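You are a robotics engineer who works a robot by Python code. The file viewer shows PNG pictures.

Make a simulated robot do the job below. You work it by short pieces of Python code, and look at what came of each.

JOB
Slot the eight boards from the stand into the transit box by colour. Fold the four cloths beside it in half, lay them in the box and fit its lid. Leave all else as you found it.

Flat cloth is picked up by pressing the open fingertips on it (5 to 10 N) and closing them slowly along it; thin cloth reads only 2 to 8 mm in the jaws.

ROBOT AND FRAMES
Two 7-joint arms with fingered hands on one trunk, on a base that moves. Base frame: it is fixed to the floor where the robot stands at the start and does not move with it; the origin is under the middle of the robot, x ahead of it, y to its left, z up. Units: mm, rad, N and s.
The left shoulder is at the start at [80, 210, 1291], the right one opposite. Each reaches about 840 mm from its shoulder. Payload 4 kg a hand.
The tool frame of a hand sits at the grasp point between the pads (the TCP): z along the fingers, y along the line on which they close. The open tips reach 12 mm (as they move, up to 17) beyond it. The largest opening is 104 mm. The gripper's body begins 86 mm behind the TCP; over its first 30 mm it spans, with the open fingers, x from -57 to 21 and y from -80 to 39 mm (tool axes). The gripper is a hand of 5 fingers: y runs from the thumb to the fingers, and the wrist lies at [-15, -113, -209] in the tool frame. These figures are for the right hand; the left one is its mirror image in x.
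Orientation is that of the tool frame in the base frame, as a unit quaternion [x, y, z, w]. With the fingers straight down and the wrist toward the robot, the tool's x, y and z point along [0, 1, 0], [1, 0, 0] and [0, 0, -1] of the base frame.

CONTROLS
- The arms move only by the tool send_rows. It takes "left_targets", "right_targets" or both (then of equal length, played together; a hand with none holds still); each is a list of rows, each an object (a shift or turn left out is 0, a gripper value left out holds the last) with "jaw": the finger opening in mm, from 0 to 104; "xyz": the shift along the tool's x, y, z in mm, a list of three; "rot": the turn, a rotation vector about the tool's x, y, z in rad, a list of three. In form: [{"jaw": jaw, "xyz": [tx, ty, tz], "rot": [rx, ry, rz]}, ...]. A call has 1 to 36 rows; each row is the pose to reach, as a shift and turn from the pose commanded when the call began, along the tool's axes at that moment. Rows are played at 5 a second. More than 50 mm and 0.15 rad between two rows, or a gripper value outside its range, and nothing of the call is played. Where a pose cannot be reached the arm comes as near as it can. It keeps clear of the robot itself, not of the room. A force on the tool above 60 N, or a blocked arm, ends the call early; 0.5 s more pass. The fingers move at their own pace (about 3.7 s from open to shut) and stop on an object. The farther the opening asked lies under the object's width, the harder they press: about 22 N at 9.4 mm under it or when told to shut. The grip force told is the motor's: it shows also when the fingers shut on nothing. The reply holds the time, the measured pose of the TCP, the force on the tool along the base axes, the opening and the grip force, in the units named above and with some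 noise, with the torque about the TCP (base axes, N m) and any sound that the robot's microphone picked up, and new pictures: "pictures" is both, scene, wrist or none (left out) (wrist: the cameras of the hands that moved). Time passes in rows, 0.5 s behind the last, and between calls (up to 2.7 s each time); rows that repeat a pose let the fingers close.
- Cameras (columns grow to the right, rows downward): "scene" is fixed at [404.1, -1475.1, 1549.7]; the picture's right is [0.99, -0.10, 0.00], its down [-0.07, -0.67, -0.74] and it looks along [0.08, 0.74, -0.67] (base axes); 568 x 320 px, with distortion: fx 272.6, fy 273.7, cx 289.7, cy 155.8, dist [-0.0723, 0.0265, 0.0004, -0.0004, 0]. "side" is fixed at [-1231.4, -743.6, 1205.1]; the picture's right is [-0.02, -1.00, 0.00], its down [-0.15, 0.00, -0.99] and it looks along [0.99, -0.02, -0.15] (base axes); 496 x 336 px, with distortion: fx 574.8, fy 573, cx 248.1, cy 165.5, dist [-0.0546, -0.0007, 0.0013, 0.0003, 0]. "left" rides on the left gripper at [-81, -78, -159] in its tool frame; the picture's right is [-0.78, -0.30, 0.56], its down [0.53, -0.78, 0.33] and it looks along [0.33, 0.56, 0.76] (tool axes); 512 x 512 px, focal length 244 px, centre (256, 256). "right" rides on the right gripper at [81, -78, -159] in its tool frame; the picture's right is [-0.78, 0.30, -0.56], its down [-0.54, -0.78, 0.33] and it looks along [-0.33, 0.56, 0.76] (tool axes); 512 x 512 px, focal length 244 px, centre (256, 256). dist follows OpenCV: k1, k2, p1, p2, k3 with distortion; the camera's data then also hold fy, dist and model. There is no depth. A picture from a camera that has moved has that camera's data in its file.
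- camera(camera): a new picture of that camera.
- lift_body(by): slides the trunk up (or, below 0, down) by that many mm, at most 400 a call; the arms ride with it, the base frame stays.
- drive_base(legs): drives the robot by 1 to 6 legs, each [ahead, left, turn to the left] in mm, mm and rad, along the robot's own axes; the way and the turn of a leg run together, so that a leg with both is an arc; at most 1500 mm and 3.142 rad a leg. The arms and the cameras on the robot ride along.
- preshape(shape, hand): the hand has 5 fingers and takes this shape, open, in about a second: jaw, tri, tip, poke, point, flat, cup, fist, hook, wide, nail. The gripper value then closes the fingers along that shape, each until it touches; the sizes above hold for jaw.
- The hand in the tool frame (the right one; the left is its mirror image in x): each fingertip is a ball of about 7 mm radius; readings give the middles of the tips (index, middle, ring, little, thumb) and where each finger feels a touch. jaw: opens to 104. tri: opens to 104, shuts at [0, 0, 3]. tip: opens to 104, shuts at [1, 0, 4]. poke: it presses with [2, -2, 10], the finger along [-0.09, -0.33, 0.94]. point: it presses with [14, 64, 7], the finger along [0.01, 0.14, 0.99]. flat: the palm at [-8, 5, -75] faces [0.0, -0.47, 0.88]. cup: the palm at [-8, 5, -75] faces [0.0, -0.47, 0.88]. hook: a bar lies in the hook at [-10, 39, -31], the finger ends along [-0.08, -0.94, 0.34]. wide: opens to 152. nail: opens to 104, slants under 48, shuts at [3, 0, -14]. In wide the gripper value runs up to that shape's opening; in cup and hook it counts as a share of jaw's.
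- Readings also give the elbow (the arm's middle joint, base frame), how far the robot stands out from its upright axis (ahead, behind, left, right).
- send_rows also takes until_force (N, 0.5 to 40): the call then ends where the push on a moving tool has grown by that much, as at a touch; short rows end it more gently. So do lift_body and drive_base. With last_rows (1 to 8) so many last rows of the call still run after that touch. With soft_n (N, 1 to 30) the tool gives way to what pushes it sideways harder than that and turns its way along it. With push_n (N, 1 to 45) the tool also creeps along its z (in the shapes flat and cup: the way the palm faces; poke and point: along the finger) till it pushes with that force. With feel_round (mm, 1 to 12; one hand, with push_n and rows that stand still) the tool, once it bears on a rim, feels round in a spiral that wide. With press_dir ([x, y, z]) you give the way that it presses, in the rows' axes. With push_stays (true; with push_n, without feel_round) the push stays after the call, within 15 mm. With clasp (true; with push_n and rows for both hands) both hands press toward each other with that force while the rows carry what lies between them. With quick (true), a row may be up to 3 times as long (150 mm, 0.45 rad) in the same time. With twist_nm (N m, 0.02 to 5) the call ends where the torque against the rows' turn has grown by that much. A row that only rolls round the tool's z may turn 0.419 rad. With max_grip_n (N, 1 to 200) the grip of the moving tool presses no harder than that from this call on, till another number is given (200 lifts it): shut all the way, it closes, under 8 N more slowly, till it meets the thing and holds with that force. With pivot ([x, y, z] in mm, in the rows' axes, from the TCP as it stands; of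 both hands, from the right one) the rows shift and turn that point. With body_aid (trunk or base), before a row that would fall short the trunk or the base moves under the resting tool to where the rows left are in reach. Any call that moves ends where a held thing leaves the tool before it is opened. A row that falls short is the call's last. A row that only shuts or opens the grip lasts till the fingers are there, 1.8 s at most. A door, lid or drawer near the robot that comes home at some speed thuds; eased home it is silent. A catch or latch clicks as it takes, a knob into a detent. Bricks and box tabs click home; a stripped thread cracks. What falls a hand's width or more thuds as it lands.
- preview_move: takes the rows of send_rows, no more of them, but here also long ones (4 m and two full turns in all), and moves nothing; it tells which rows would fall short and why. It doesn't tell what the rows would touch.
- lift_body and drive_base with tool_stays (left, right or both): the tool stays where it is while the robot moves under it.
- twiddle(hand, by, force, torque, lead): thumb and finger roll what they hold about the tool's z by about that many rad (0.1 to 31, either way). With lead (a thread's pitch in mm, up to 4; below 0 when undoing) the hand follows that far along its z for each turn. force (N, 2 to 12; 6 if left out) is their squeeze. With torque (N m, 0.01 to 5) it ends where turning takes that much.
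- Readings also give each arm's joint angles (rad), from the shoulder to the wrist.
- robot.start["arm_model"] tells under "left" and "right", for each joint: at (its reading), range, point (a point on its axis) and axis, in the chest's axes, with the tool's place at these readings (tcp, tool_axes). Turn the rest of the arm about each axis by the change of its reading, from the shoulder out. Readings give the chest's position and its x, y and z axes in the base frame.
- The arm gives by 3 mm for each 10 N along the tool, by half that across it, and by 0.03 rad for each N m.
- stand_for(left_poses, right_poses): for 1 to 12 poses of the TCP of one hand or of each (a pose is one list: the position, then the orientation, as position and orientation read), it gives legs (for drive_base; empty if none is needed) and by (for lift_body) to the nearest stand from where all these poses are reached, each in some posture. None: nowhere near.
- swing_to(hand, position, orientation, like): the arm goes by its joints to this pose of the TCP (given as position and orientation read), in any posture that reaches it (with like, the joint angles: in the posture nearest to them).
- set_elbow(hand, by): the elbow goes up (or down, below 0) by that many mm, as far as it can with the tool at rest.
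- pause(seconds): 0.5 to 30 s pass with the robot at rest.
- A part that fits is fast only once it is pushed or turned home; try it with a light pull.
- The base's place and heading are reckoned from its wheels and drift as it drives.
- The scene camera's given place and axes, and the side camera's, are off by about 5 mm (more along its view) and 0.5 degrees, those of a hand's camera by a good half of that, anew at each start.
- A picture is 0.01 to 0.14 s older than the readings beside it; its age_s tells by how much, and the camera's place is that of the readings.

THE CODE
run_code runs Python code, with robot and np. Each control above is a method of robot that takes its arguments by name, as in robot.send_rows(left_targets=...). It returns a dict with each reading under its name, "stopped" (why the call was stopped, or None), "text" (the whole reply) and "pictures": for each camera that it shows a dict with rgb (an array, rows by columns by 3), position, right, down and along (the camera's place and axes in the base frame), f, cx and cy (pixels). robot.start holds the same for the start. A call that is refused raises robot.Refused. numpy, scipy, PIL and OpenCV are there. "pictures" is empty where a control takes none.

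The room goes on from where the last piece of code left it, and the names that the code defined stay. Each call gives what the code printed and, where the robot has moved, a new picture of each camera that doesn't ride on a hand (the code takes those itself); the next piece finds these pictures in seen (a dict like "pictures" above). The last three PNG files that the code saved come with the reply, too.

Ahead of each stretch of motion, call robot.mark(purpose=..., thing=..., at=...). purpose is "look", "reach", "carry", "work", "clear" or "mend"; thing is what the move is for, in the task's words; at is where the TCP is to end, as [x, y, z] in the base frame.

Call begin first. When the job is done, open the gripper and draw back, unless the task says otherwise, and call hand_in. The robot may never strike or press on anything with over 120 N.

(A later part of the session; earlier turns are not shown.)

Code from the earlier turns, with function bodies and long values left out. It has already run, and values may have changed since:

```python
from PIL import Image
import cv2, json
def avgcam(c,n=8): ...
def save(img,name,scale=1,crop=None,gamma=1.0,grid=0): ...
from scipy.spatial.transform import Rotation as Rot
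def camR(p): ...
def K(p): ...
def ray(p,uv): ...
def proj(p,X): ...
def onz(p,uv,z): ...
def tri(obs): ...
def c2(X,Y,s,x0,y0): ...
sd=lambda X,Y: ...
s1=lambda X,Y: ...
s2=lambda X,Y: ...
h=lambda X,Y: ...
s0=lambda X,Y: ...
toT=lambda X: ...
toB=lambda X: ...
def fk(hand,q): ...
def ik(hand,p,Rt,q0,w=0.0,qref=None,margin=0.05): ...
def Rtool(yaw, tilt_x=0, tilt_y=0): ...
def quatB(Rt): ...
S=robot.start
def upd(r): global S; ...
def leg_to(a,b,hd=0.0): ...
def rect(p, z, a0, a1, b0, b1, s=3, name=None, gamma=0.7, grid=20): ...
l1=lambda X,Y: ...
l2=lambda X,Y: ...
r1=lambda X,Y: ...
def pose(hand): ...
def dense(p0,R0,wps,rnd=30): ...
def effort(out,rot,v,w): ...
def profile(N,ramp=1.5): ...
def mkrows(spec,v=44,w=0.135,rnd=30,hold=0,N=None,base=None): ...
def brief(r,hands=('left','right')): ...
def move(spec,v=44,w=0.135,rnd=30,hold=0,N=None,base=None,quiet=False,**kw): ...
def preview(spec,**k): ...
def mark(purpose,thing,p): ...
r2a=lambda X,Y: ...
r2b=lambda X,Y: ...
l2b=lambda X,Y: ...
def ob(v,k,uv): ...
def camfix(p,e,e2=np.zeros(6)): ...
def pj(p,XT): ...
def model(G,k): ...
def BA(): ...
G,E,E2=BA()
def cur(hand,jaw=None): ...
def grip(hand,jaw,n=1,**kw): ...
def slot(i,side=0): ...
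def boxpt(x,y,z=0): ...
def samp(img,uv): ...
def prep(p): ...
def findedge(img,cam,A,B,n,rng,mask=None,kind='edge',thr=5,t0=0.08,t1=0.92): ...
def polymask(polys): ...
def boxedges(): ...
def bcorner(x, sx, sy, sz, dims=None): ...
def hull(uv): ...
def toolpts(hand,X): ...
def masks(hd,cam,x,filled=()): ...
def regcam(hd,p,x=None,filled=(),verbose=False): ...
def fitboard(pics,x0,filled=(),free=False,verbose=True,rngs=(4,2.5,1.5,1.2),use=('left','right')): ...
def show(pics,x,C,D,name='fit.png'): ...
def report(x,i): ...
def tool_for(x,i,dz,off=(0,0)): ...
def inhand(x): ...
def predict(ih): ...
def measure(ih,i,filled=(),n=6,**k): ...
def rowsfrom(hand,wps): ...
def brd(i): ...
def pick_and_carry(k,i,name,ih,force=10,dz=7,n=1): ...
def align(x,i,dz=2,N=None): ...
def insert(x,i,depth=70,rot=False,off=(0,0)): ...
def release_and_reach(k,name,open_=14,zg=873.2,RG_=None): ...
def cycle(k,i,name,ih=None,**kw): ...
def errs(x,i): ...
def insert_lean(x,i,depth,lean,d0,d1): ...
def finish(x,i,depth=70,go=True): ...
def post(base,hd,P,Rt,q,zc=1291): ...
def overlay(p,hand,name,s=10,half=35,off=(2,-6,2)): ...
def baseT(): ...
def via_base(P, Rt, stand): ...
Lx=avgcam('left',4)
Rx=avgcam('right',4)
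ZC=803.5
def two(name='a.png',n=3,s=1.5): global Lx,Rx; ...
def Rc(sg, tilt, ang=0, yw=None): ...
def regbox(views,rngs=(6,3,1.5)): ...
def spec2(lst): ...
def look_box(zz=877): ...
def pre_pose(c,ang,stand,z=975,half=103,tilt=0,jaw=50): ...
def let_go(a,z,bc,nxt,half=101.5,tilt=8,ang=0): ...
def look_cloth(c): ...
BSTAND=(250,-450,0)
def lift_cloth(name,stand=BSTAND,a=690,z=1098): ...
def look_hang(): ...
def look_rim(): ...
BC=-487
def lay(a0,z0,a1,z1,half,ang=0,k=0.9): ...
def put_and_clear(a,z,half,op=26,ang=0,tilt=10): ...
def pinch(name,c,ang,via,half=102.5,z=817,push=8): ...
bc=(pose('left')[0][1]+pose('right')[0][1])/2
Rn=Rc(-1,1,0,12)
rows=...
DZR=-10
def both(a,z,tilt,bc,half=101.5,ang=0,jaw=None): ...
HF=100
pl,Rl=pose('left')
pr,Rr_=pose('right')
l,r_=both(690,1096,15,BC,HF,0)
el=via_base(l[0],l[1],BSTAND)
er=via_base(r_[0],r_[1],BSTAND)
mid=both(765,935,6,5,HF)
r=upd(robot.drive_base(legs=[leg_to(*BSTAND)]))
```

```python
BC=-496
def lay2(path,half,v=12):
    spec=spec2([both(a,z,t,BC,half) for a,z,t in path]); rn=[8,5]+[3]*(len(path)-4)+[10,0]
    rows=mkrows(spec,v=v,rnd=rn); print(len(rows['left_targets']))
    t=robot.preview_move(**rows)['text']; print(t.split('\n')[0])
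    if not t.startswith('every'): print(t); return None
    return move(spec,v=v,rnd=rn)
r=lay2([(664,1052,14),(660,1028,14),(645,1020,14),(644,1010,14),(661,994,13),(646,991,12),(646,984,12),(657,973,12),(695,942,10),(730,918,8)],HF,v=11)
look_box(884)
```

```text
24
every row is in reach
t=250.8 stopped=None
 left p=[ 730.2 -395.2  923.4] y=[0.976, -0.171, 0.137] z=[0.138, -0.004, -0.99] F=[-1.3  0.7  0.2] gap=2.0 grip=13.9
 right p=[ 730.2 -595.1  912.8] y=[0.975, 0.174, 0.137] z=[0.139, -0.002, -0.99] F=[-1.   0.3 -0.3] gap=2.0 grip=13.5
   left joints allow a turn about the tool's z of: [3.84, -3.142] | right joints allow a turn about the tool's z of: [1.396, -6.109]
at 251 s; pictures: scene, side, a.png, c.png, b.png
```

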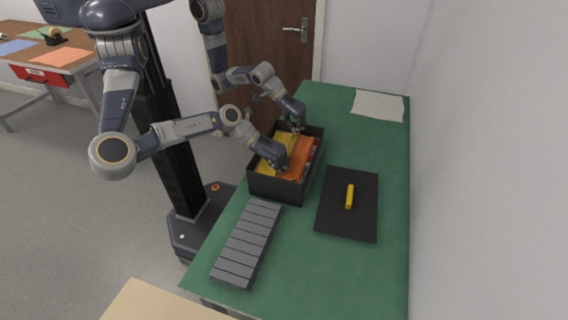

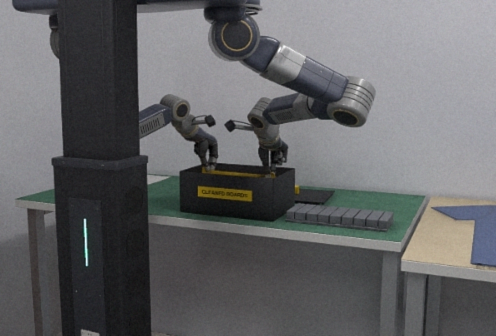

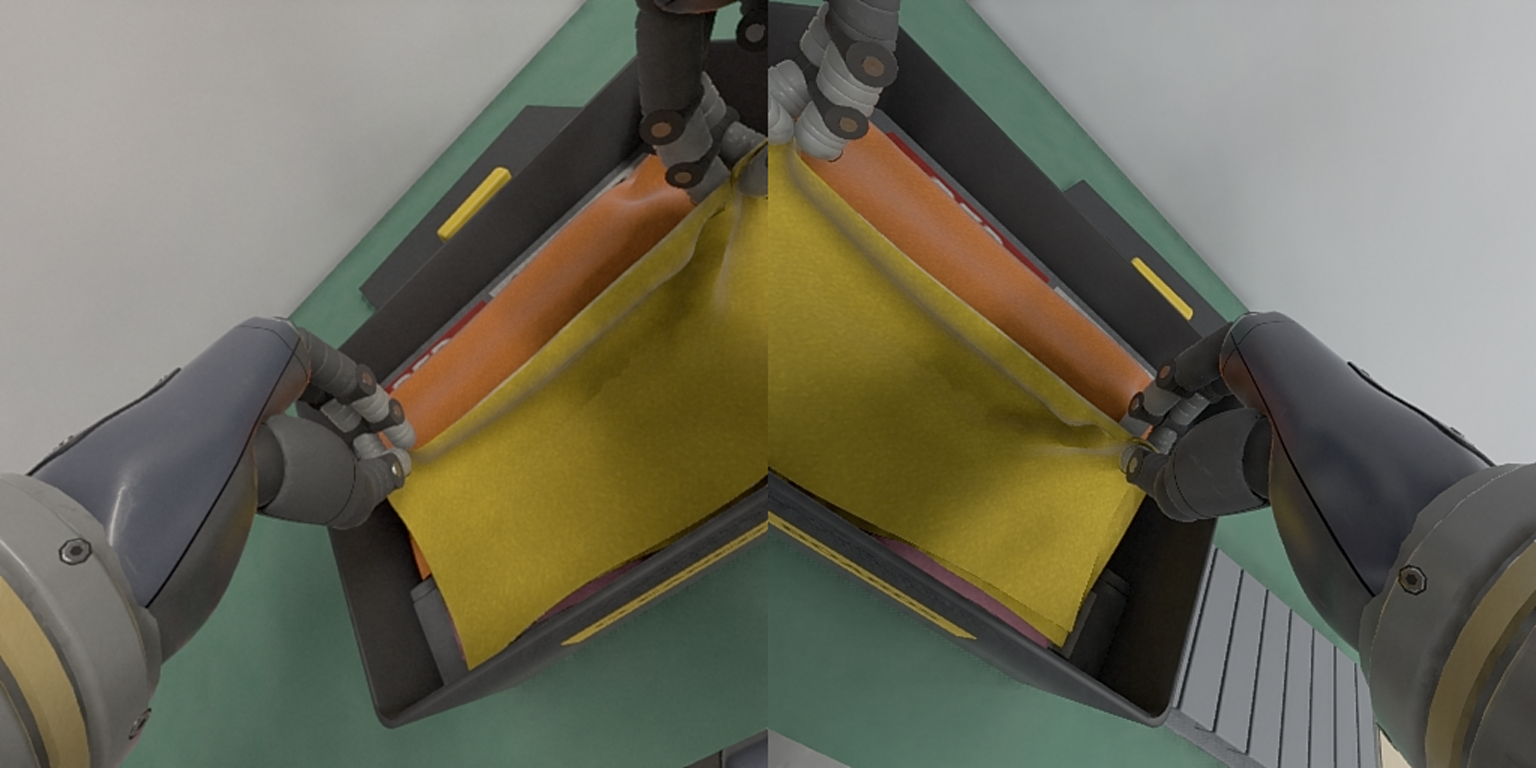

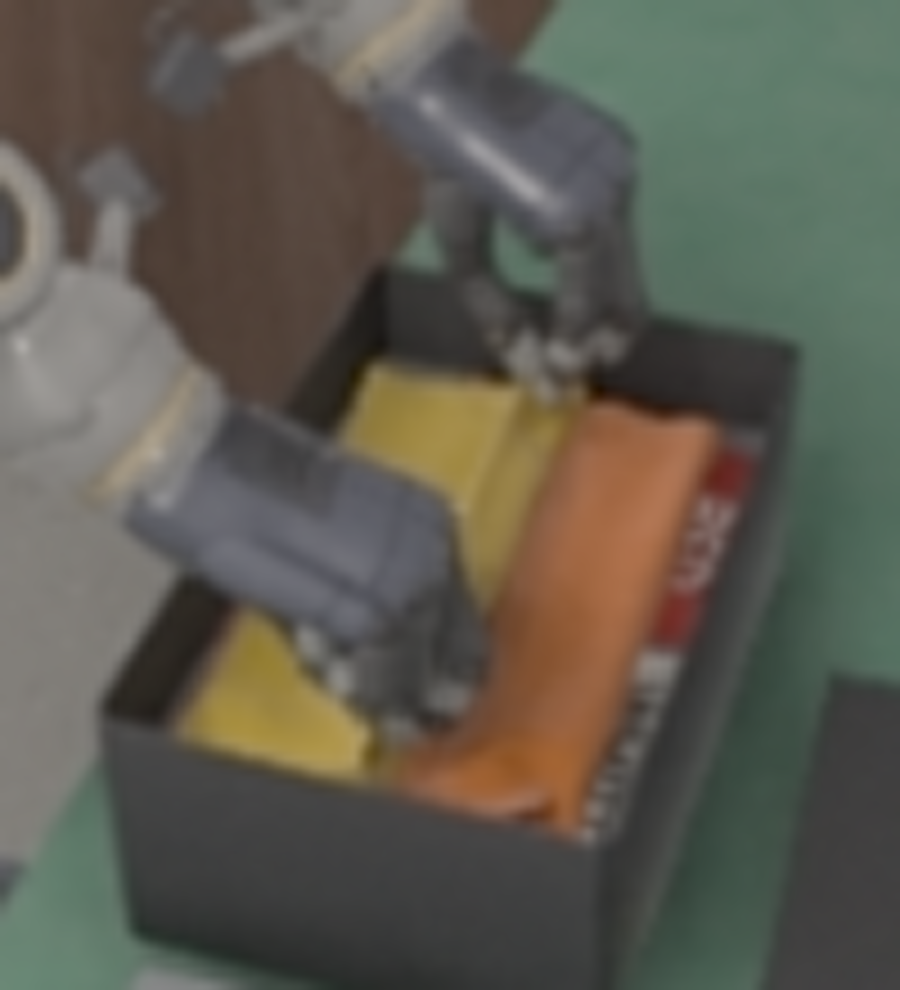

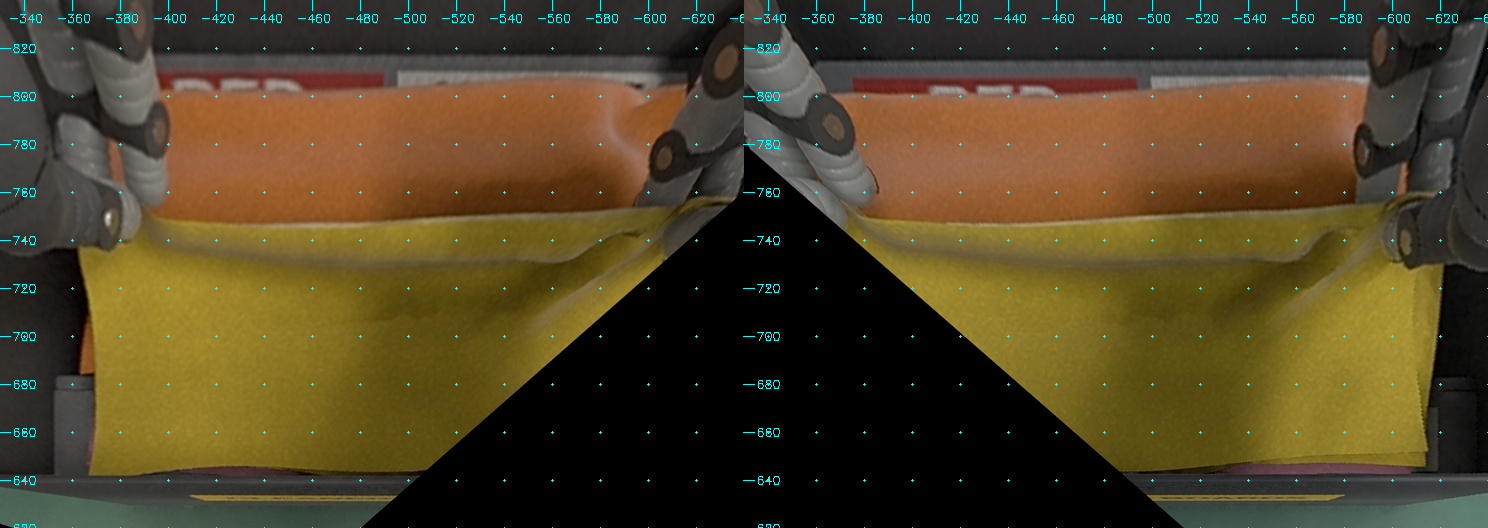

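```python
def put_and_clear(a,z,half,op=26,ang=0,tilt=10):
    global DZR
    w=both(a,z,tilt,BC,half,ang); pl,Rl=pose('left');pr,Rr_=pose('right')
    mid=((pl+w[0][0])/2,w[0][1]),((pr+w[1][0])/2,w[1][1])
    mark('carry','folded cloth',w[1][0])
    r=upd(robot.send_rows(left_targets=rowsfrom('left',[mid[0],w[0]]+[(w[0][0],w[0][1],op)]*4),right_targets=rowsfrom('right',[mid[1],w[1]]+[(w[1][0],w[1][1],op)]*4))); brief(r)
    mark('clear','folded cloth',(a,BC-half,978))
    m=both(a+2,z+30,tilt,BC,half,ang,op); DZR=0
    r=move(spec2([m,both(a+4,978,4,BC,102.5,ang,50)]),v=24); return r
r=put_and_clear(741,914,HF,op=30,tilt=5)
look_box(886)
```

```text
t=252.8 stopped=None
 left p=[ 740.5 -396.   918.4] y=[0.981, -0.174, 0.085] z=[0.088, 0.005, -0.996] F=[-0.   1.3  1.2] gap=30.6 grip=0.1
 right p=[ 741.  -595.8  909.2] y=[0.981, 0.174, 0.089] z=[0.09, -0.0, -0.996] F=[-0.4  0.1 -1.7] gap=32.1 grip=0.1
   left joints allow a turn about the tool's z of: [3.665, -2.967] | right joints allow a turn about the tool's z of: [2.269, -0.873]
t=254.1 stopped=None
 left p=[ 745.5 -393.8  978.8] y=[0.982, -0.174, 0.072] z=[0.073, -0.001, -0.997] F=[ 0.5  0.7 -0.9] gap=49.5 grip=0.0
 right p=[ 744.8 -598.6  978. ] y=[0.983, 0.173, 0.063] z=[0.063, 0.0, -0.998] F=[-1.1 -0.  -2.1] gap=49.6 grip=0.0
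   left joints allow a turn about the tool's z of: [3.665, -3.142] | right joints allow a turn about the tool's z of: [2.094, -0.524]
at 254 s; pictures: scene, side, a.png, c.png, b.png
```

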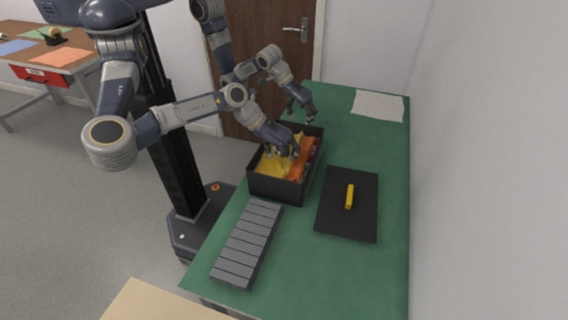

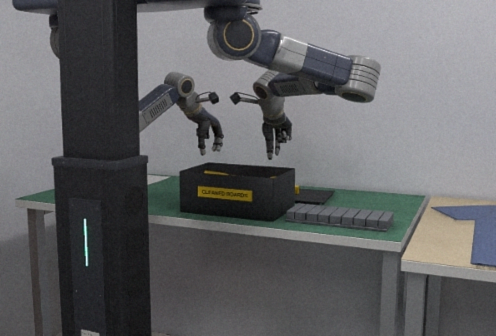

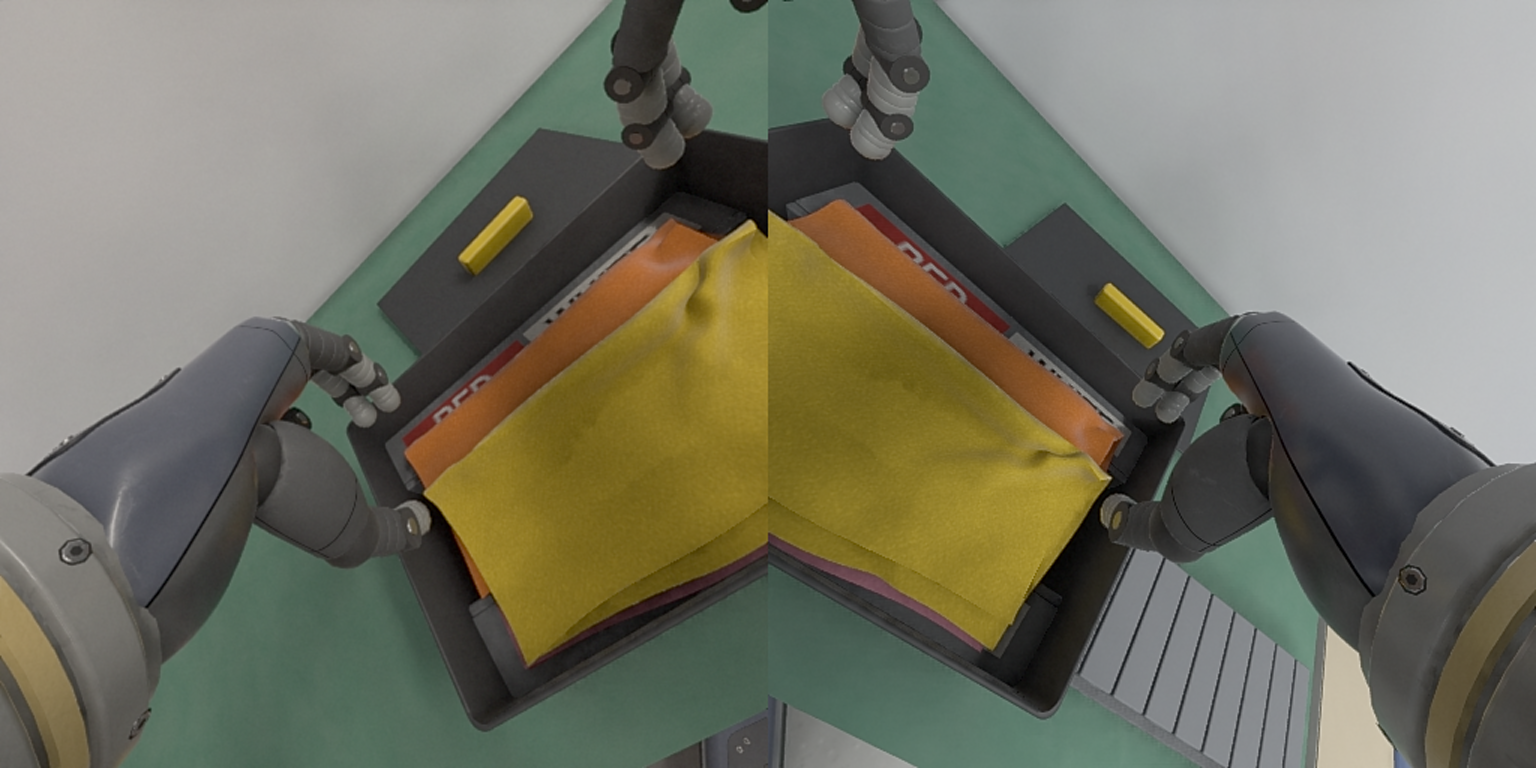

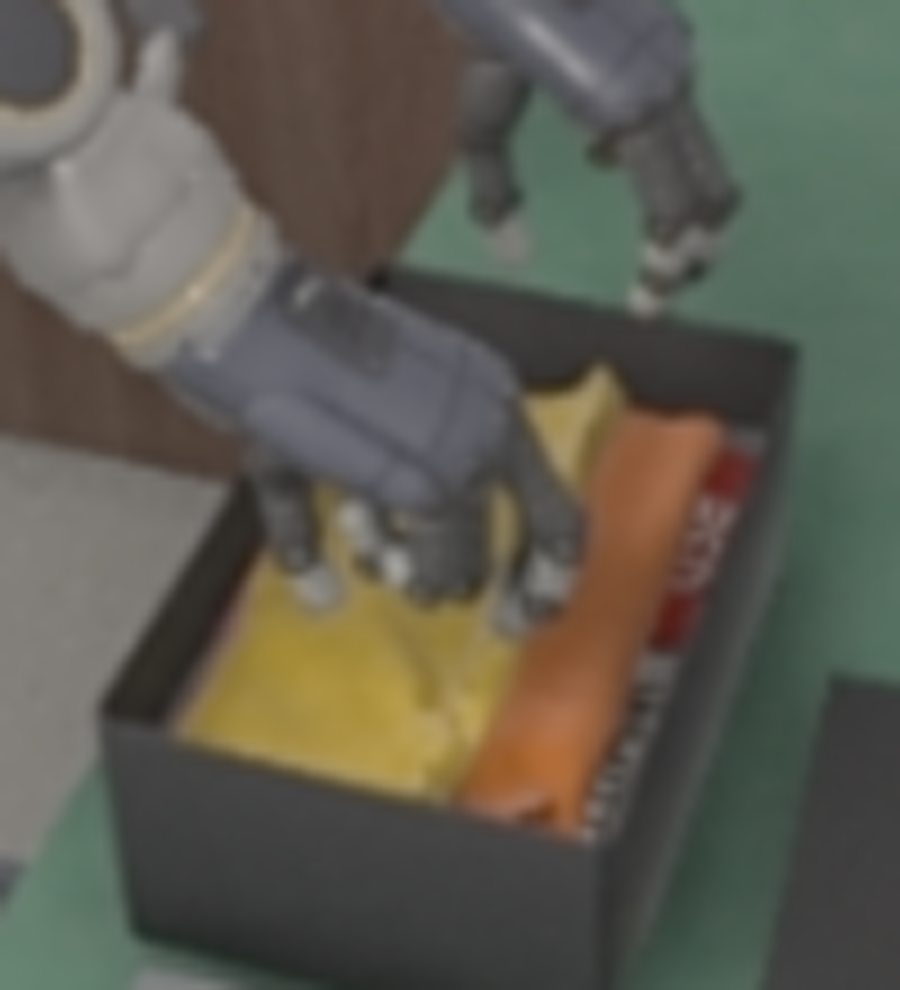

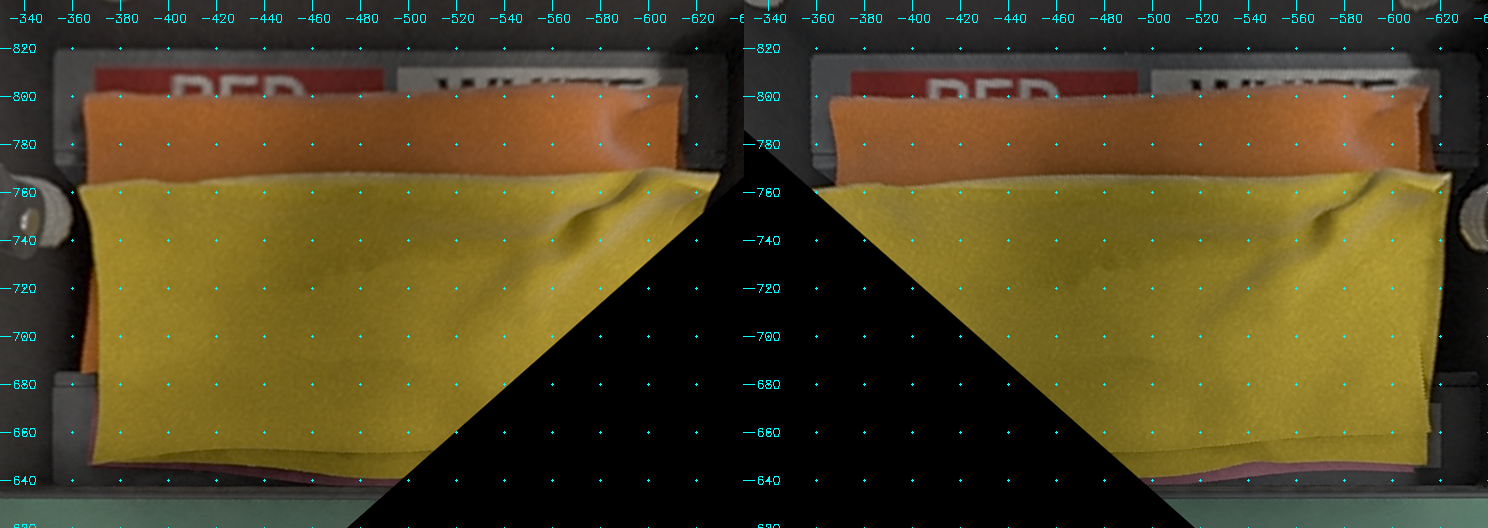

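```python
mark('reach','white cloth',(1018,0,814))
r=upd(robot.drive_base(legs=[leg_to(362,5)])); brief(r); print(baseT(),toT(S['left_elbow']),toT(S['right_elbow']))
two(n=6)
Image.fromarray(np.hstack([rect(camfix(Lx,E['left']),ZC,860,1180,-70,270,2.2,None,0.7,20),rect(camfix(Rx,E['right']),ZC,860,1180,-70,270,2.2,None,0.7,20)])).save('c.png')
Sd=avgcam('side',8);Sc=avgcam('scene',8)
a_=cv2.resize(Sd['rgb'][150:200,170:305].astype(np.float32),None,fx=8,fy=8,interpolation=cv2.INTER_CUBIC); b_=cv2.resize(Sc['rgb'][112:200,225:360].astype(np.float32),None,fx=8,fy=8,interpolation=cv2.INTER_CUBIC)
save(np.vstack([a_,b_]),'b.png',1,None,0.7)
```

```text
t=257.4 stopped=None
 left p=[861.9  53.9 978.1] y=[0.981, -0.183, 0.069] z=[0.07, -0.002, -0.998] F=[-1.5  0.6  0.3] gap=49.5 grip=0.0
 right p=[ 859.1 -151.3  978.1] y=[0.985, 0.161, 0.063] z=[0.064, -0.0, -0.998] F=[ 0.  -1.3 -0.1] gap=49.6 grip=0.0
[363.46   3.1   -0.81] [ 522.97  202.19 1000.  ] [ 593.16 -449.61 1199.  ]
at 257 s; pictures: scene, side, a.png, c.png, b.png
```

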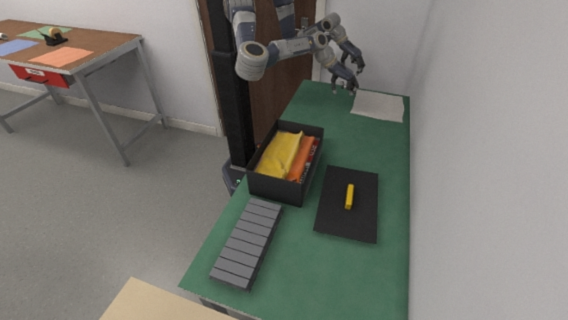

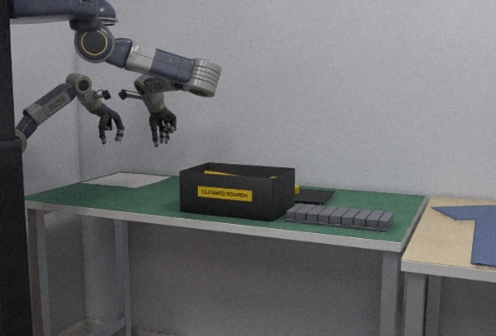

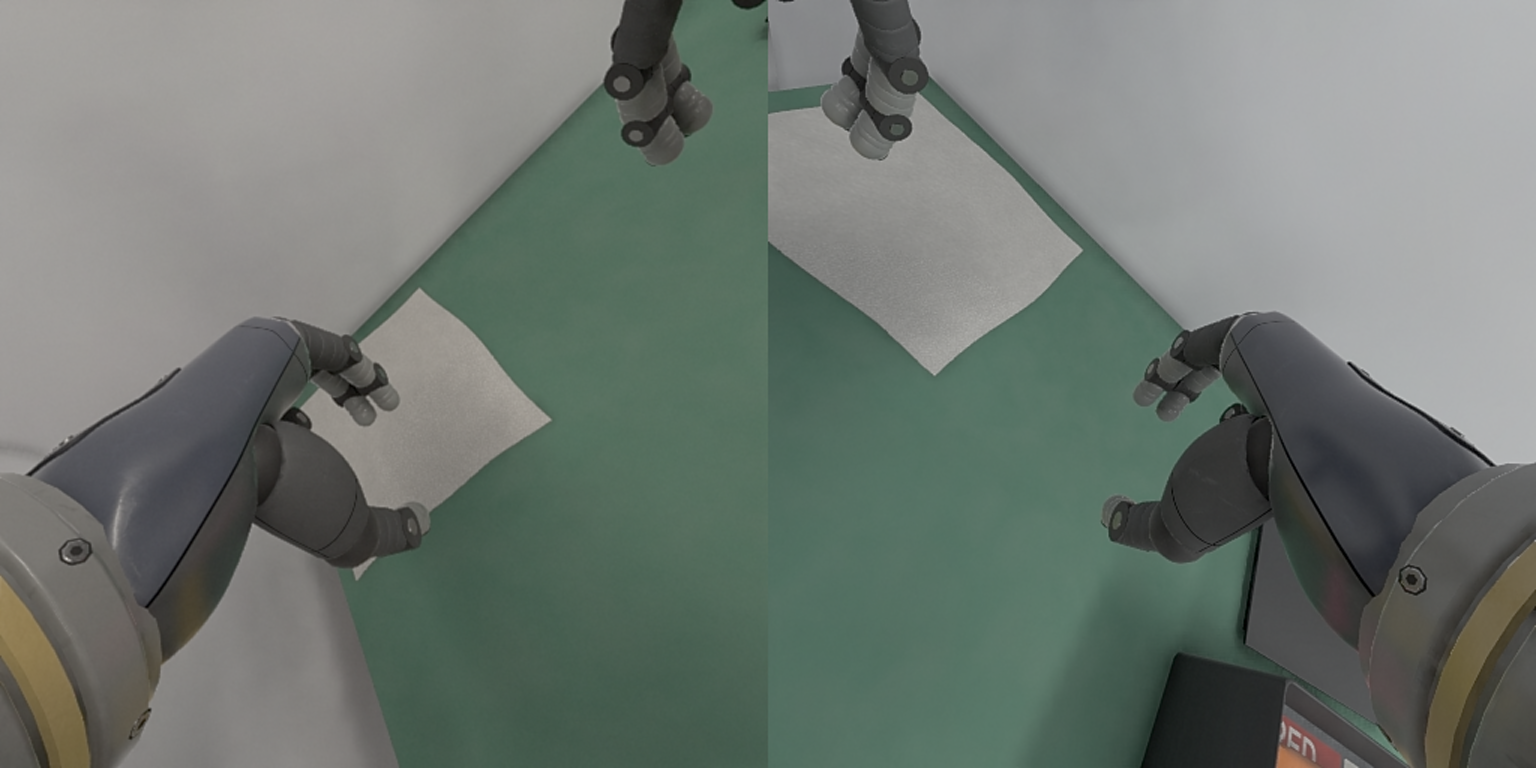

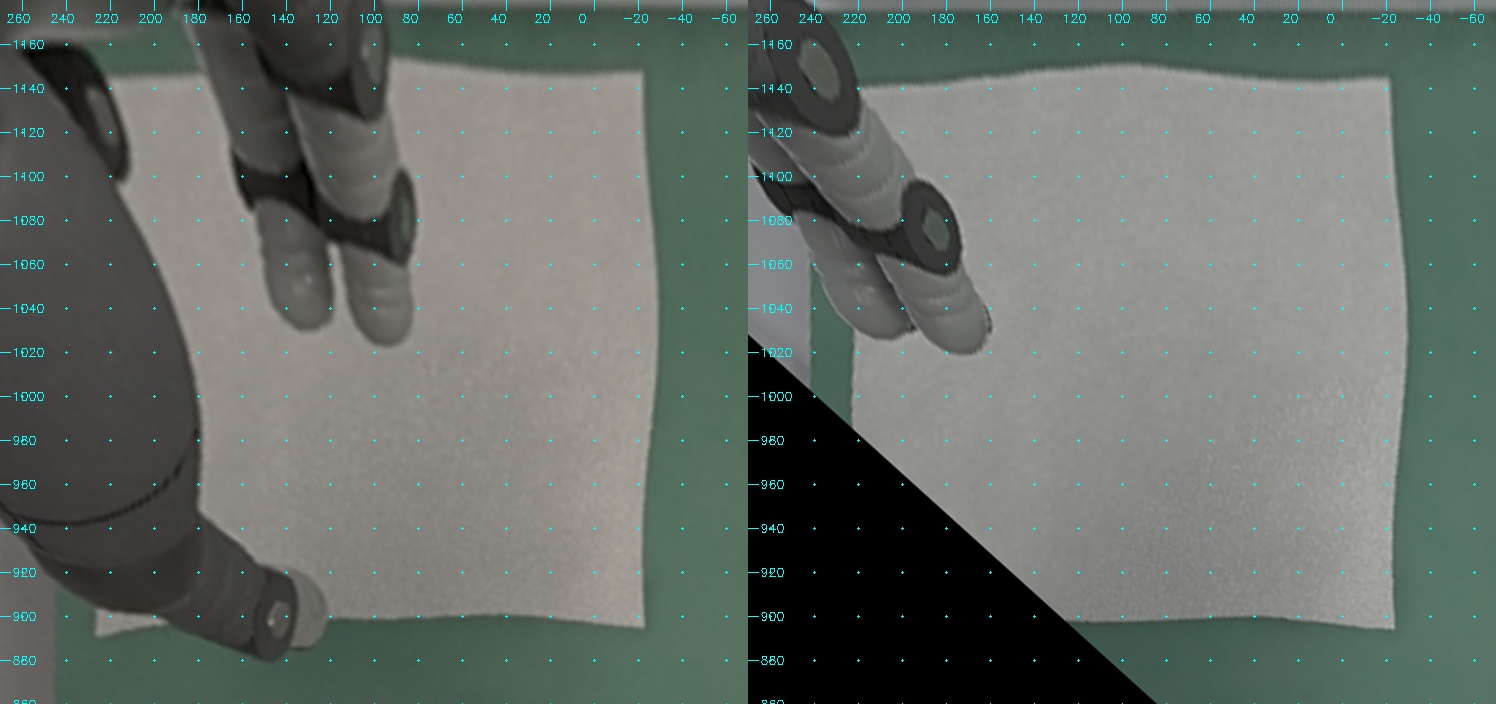

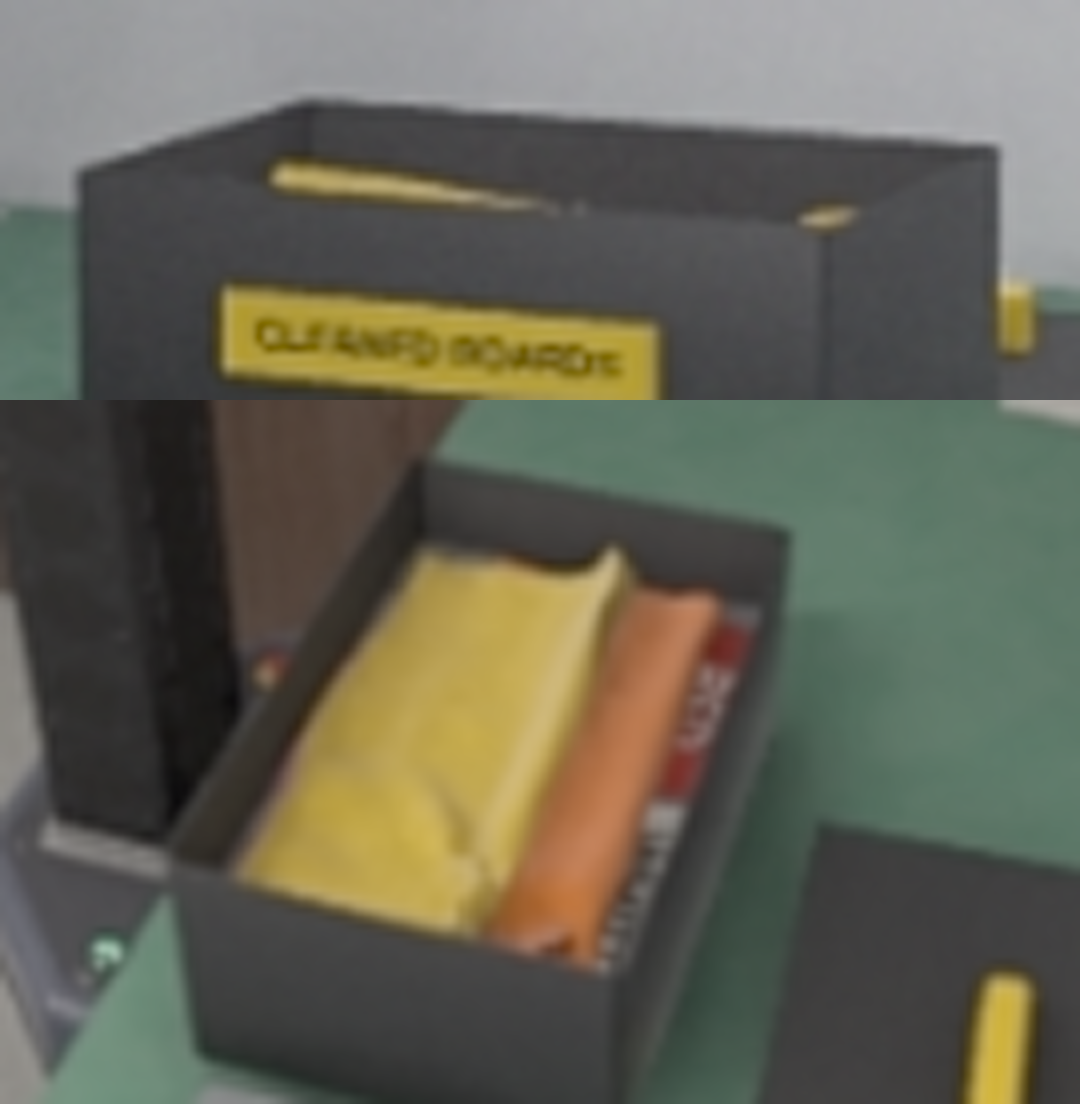

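```python
import inspect
print(baseT()); brief(S,['left','right'])
```

```text
[363.46   3.1   -0.81]
t=257.4 stopped=None
 left p=[861.9  53.9 978.1] y=[0.981, -0.183, 0.069] z=[0.07, -0.002, -0.998] F=[-1.5  0.6  0.3] gap=49.5 grip=0.0
 right p=[ 859.1 -151.3  978.1] y=[0.985, 0.161, 0.063] z=[0.064, -0.0, -0.998] F=[ 0.  -1.3 -0.1] gap=49.6 grip=0.0
at 257 s; pictures: none, as the robot has not moved
```

```python
r=pinch('white cloth',(1017.5,99),0.8,(975,60,950))
```

```text
every row is in reach
t=259.6 stopped=None
 left p=[1016.8  201.5  816.8] y=[0.987, -0.161, 0.023] z=[0.023, -0.003, -1.0] F=[1.7 1.4 1.3] gap=49.5 grip=0.1
 right p=[1019.3   -3.4  817.1] y=[0.982, 0.19, 0.019] z=[0.021, -0.004, -1.0] F=[-1.   0.9 -0.6] gap=49.6 grip=0.1
   left joints allow a turn about the tool's z of: [0.873, -1.396] | right joints allow a turn about the tool's z of: [0.698, -0.175]
[ 598.4   227.02 1031.  ] [ 705.   -231.24 1146.  ]
err [ 0.69 -0.02 -0.2 ] [0.38 0.09 0.1 ]
t=262.1 stopped=stopped in row 9 (left hand): the held thing left the tool; the commanded pose is now the measured one
 left p=[1018.9  201.6  812.8] y=[0.987, -0.16, 0.016] z=[0.017, 0.002, -1.0] F=[ 2.5 -0.5  4.2] gap=36.0 grip=0.1
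 right p=[1019.7   -2.7  811.4] y=[0.982, 0.191, 0.011] z=[0.012, -0.004, -1.0] F=[0.3 1.1 0.2] gap=33.8 grip=12.7
   left joints allow a turn about the tool's z of: [0.873, -1.396] | right joints allow a turn about the tool's z of: [0.698, -0.175] | stopped in row 9 (left hand): the held thing left the tool; the commanded pose is now the measured one
[[-10.0, 27.8, 4.1], [8.9, 27.2, 3.8], [24.8, -6.8, -56.8], [36.0, -7.6, -63.2], [-0.2, -26.1, 3.2]] [[8.3, 21.2, 3.4], [-9.0, 21.2, 2.3], [-25.8, -7.5, -58.2], [-36.2, -8.5, -65.2], [1.1, -14.8, 0.1]]
at 263 s; pictures: scene, side, a.png, c.png
```

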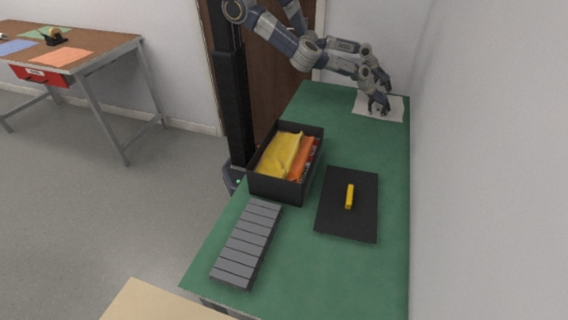

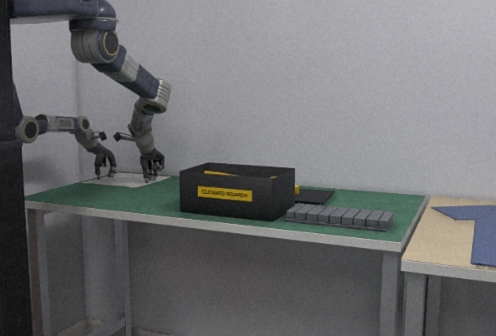

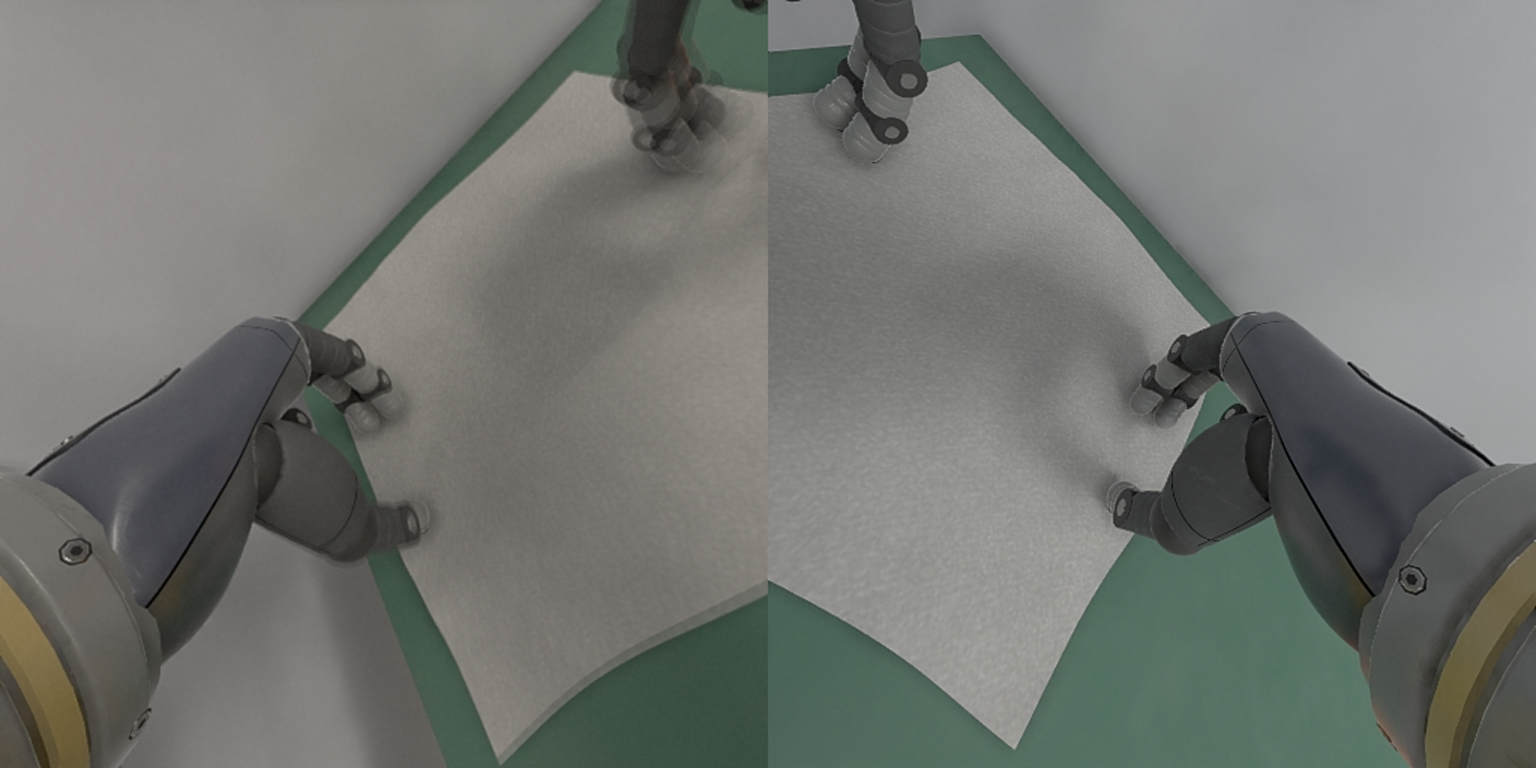

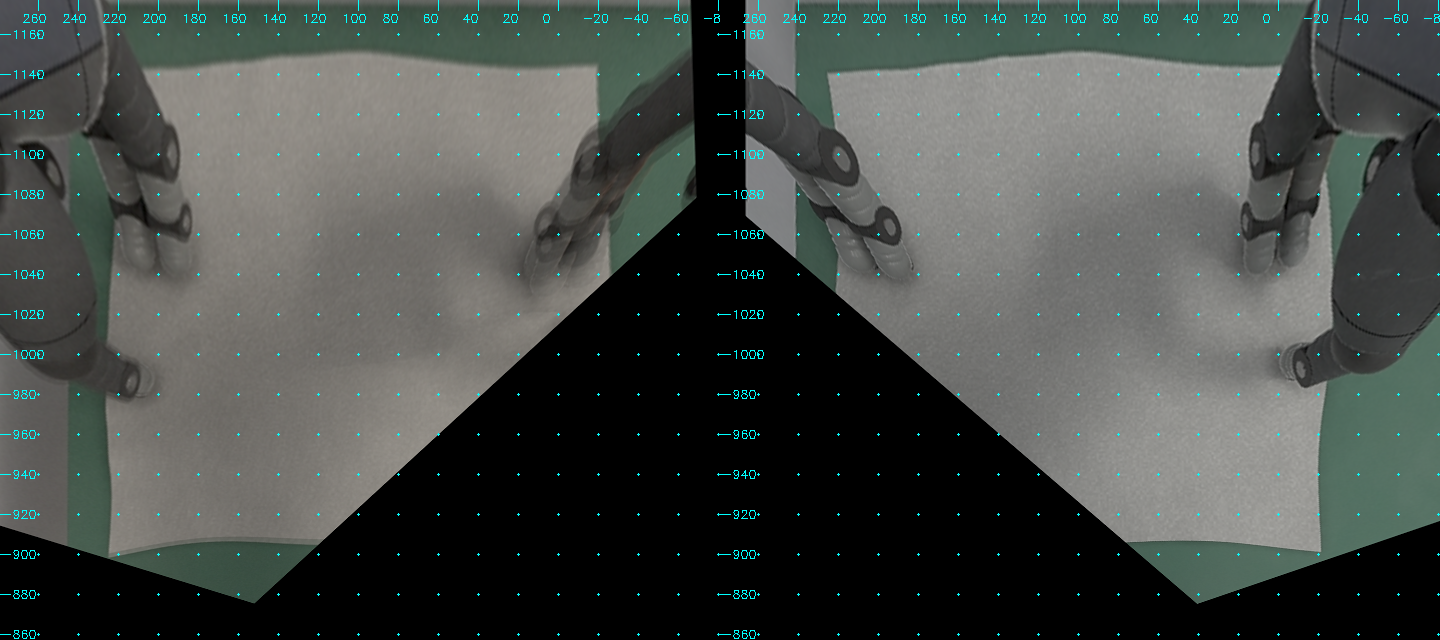

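```python
look_cloth((1017.5,99))
print(S['text'])
```

```text
t: 262.1
left_position: [1012.8, -230.3, 812.8]
left_orientation: [0.88, 0.476, 0.006, 0.006]
left_contact_force: [2.1, -1.5, 4.2]
left_mean force: [0.14, 0.16, 6.0]
left_torque: [0.05, 0.27, -0.03]
left_finger_gap: 36.0
left_grasp_force: 0.1
left_shape: tri
left_fingertips: [[-10.0, 27.8, 4.1], [8.9, 27.2, 3.8], [24.8, -6.8, -56.8], [36.0, -7.6, -63.2], [-0.2, -26.1, 3.2]]
left_joint angles: [0.086, 0.606, -0.061, 0.864, 0.188, -0.819, -0.257]
left_elbow: [642.0, -38.0, 1033.0]
right_position: [930.4, -417.2, 811.4]
right_orientation: [0.783, 0.623, 0.001, 0.006]
right_contact_force: [0.7, 0.9, 0.2]
right_mean force: [-0.56, -0.74, 6.04]
right_torque: [-0.12, -0.19, 0.12]
right_finger_gap: 33.8
right_grasp_force: 12.7
right_shape: tri
right_fingertips: [[8.3, 21.2, 3.4], [-9.0, 21.2, 2.3], [-25.8, -7.5, -58.2], [-36.2, -8.5, -65.2], [1.1, -14.8, 0.1]]
right_joint angles: [-0.009, 1.056, -1.614, 0.613, 0.745, -0.604, 0.859]
right_elbow: [552.0, -493.0, 1144.0]
left joints allow a turn about the tool's z of: [0.873, -1.396]
right joints allow a turn about the tool's z of: [0.698, -0.175]
trunk travel left (down, up): [-666.0, 174.0]
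robot x, y, heading: [333.5, -145.0, -0.433]
stands out: [720.0, 270.0, 280.0, 290.0]
chest position: [340.2, -145.9, 1290.5]
chest axes: [[0.909, -0.4168, -0.0036], [0.4168, 0.909, -0.0001], [0.0033, -0.0015, 1.0]]
stopped in row 9 (left hand): the held thing left the tool; the commanded pose is now the measured one
at 263 s; pictures: a.png, c.png
```

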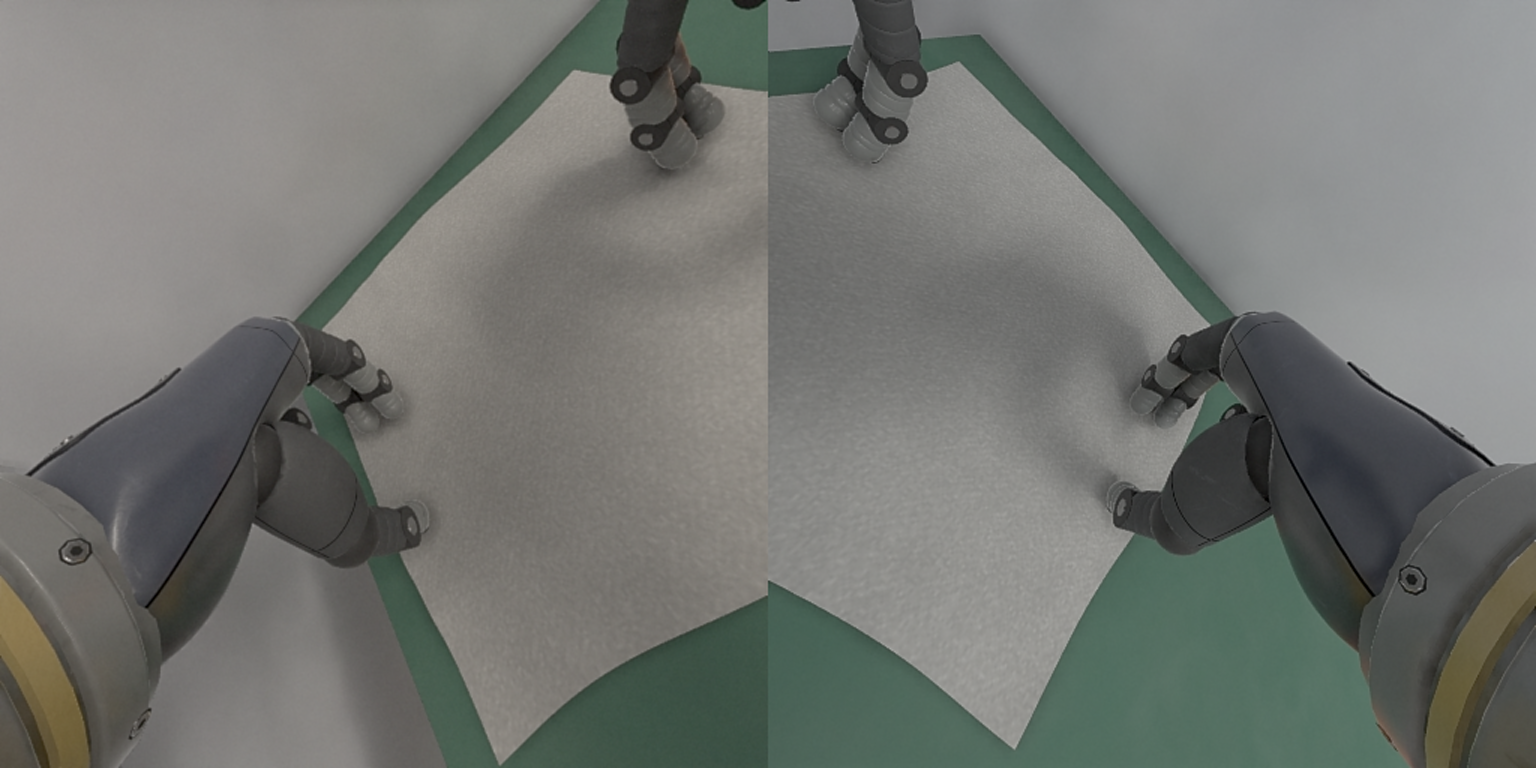

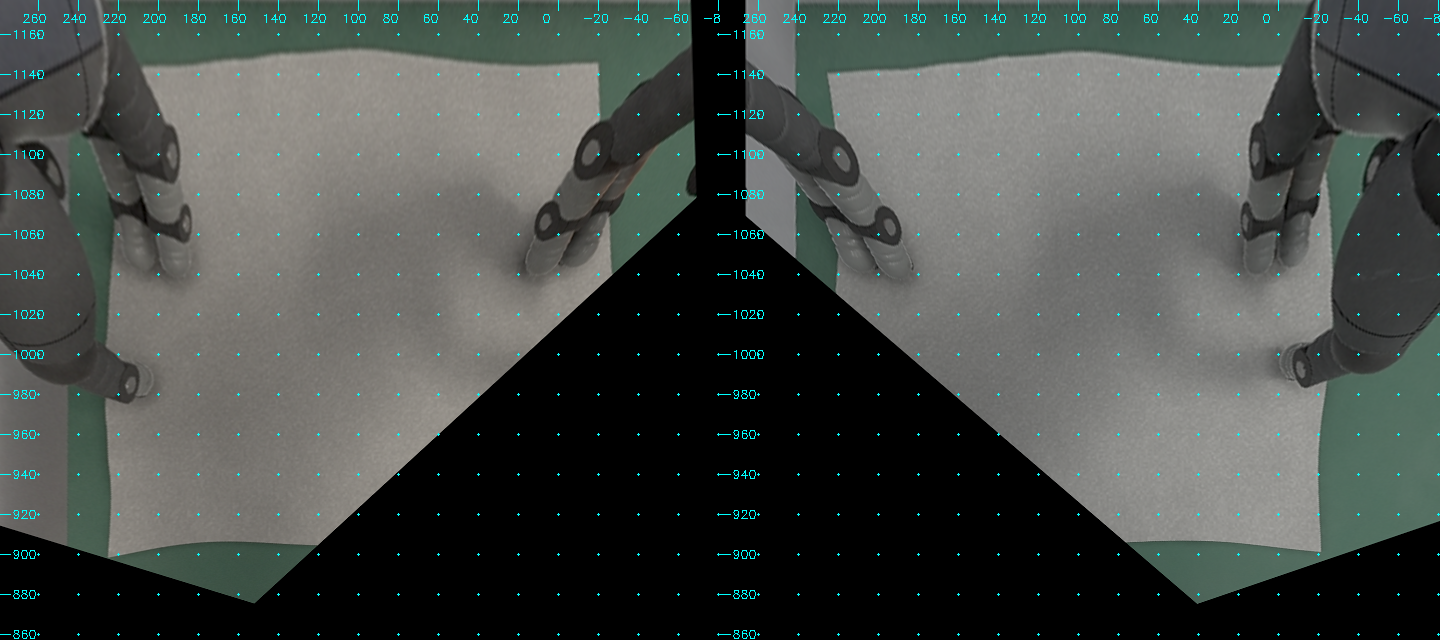

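```python
mark('work','white cloth',(1019,-3,812))
rows=[{'jaw':33.}]*3+[{'jaw':float(j)} for j in np.linspace(29,0,7)]+[{'jaw':0}]*3
r=upd(robot.send_rows(left_targets=rows,right_targets=rows,push_n=9,max_grip_n=14)); brief(r)
print(S['left_fingertips'],S['right_fingertips'])
robot.camera(camera='left')
look_cloth((1017.5,99))
```

```text
t=264.8 stopped=stopped in row 1 (right hand): the held thing left the tool; the commanded pose is now the measured one
 left p=[1017.6  202.3  812.5] y=[0.987, -0.16, 0.009] z=[0.01, 0.003, -1.0] F=[-2.9 -0.1  2.7] gap=39.1 grip=0.0
 right p=[1020.1   -2.   812.4] y=[0.981, 0.192, 0.011] z=[0.012, -0.004, -1.0] F=[0.4 0.4 0.7] gap=35.7 grip=0.1
   left joints allow a turn about the tool's z of: [0.873, -1.396] | right joints allow a turn about the tool's z of: [0.698, -0.175] | stopped in row 1 (right hand): the held thing left the tool; the commanded pose is now the measured one
[[-8.3, 27.4, 4.2], [8.9, 27.2, 3.8], [24.8, -7.5, -56.3], [36.5, -8.9, -61.7], [-1.3, -26.8, 2.7]] [[8.8, 25.1, 4.7], [-9.4, 24.3, 3.7], [-24.9, -7.0, -55.4], [-36.9, -7.8, -63.2], [0.0, -24.8, 1.4]]
at 265 s; pictures: scene, side, a.png, c.png
```

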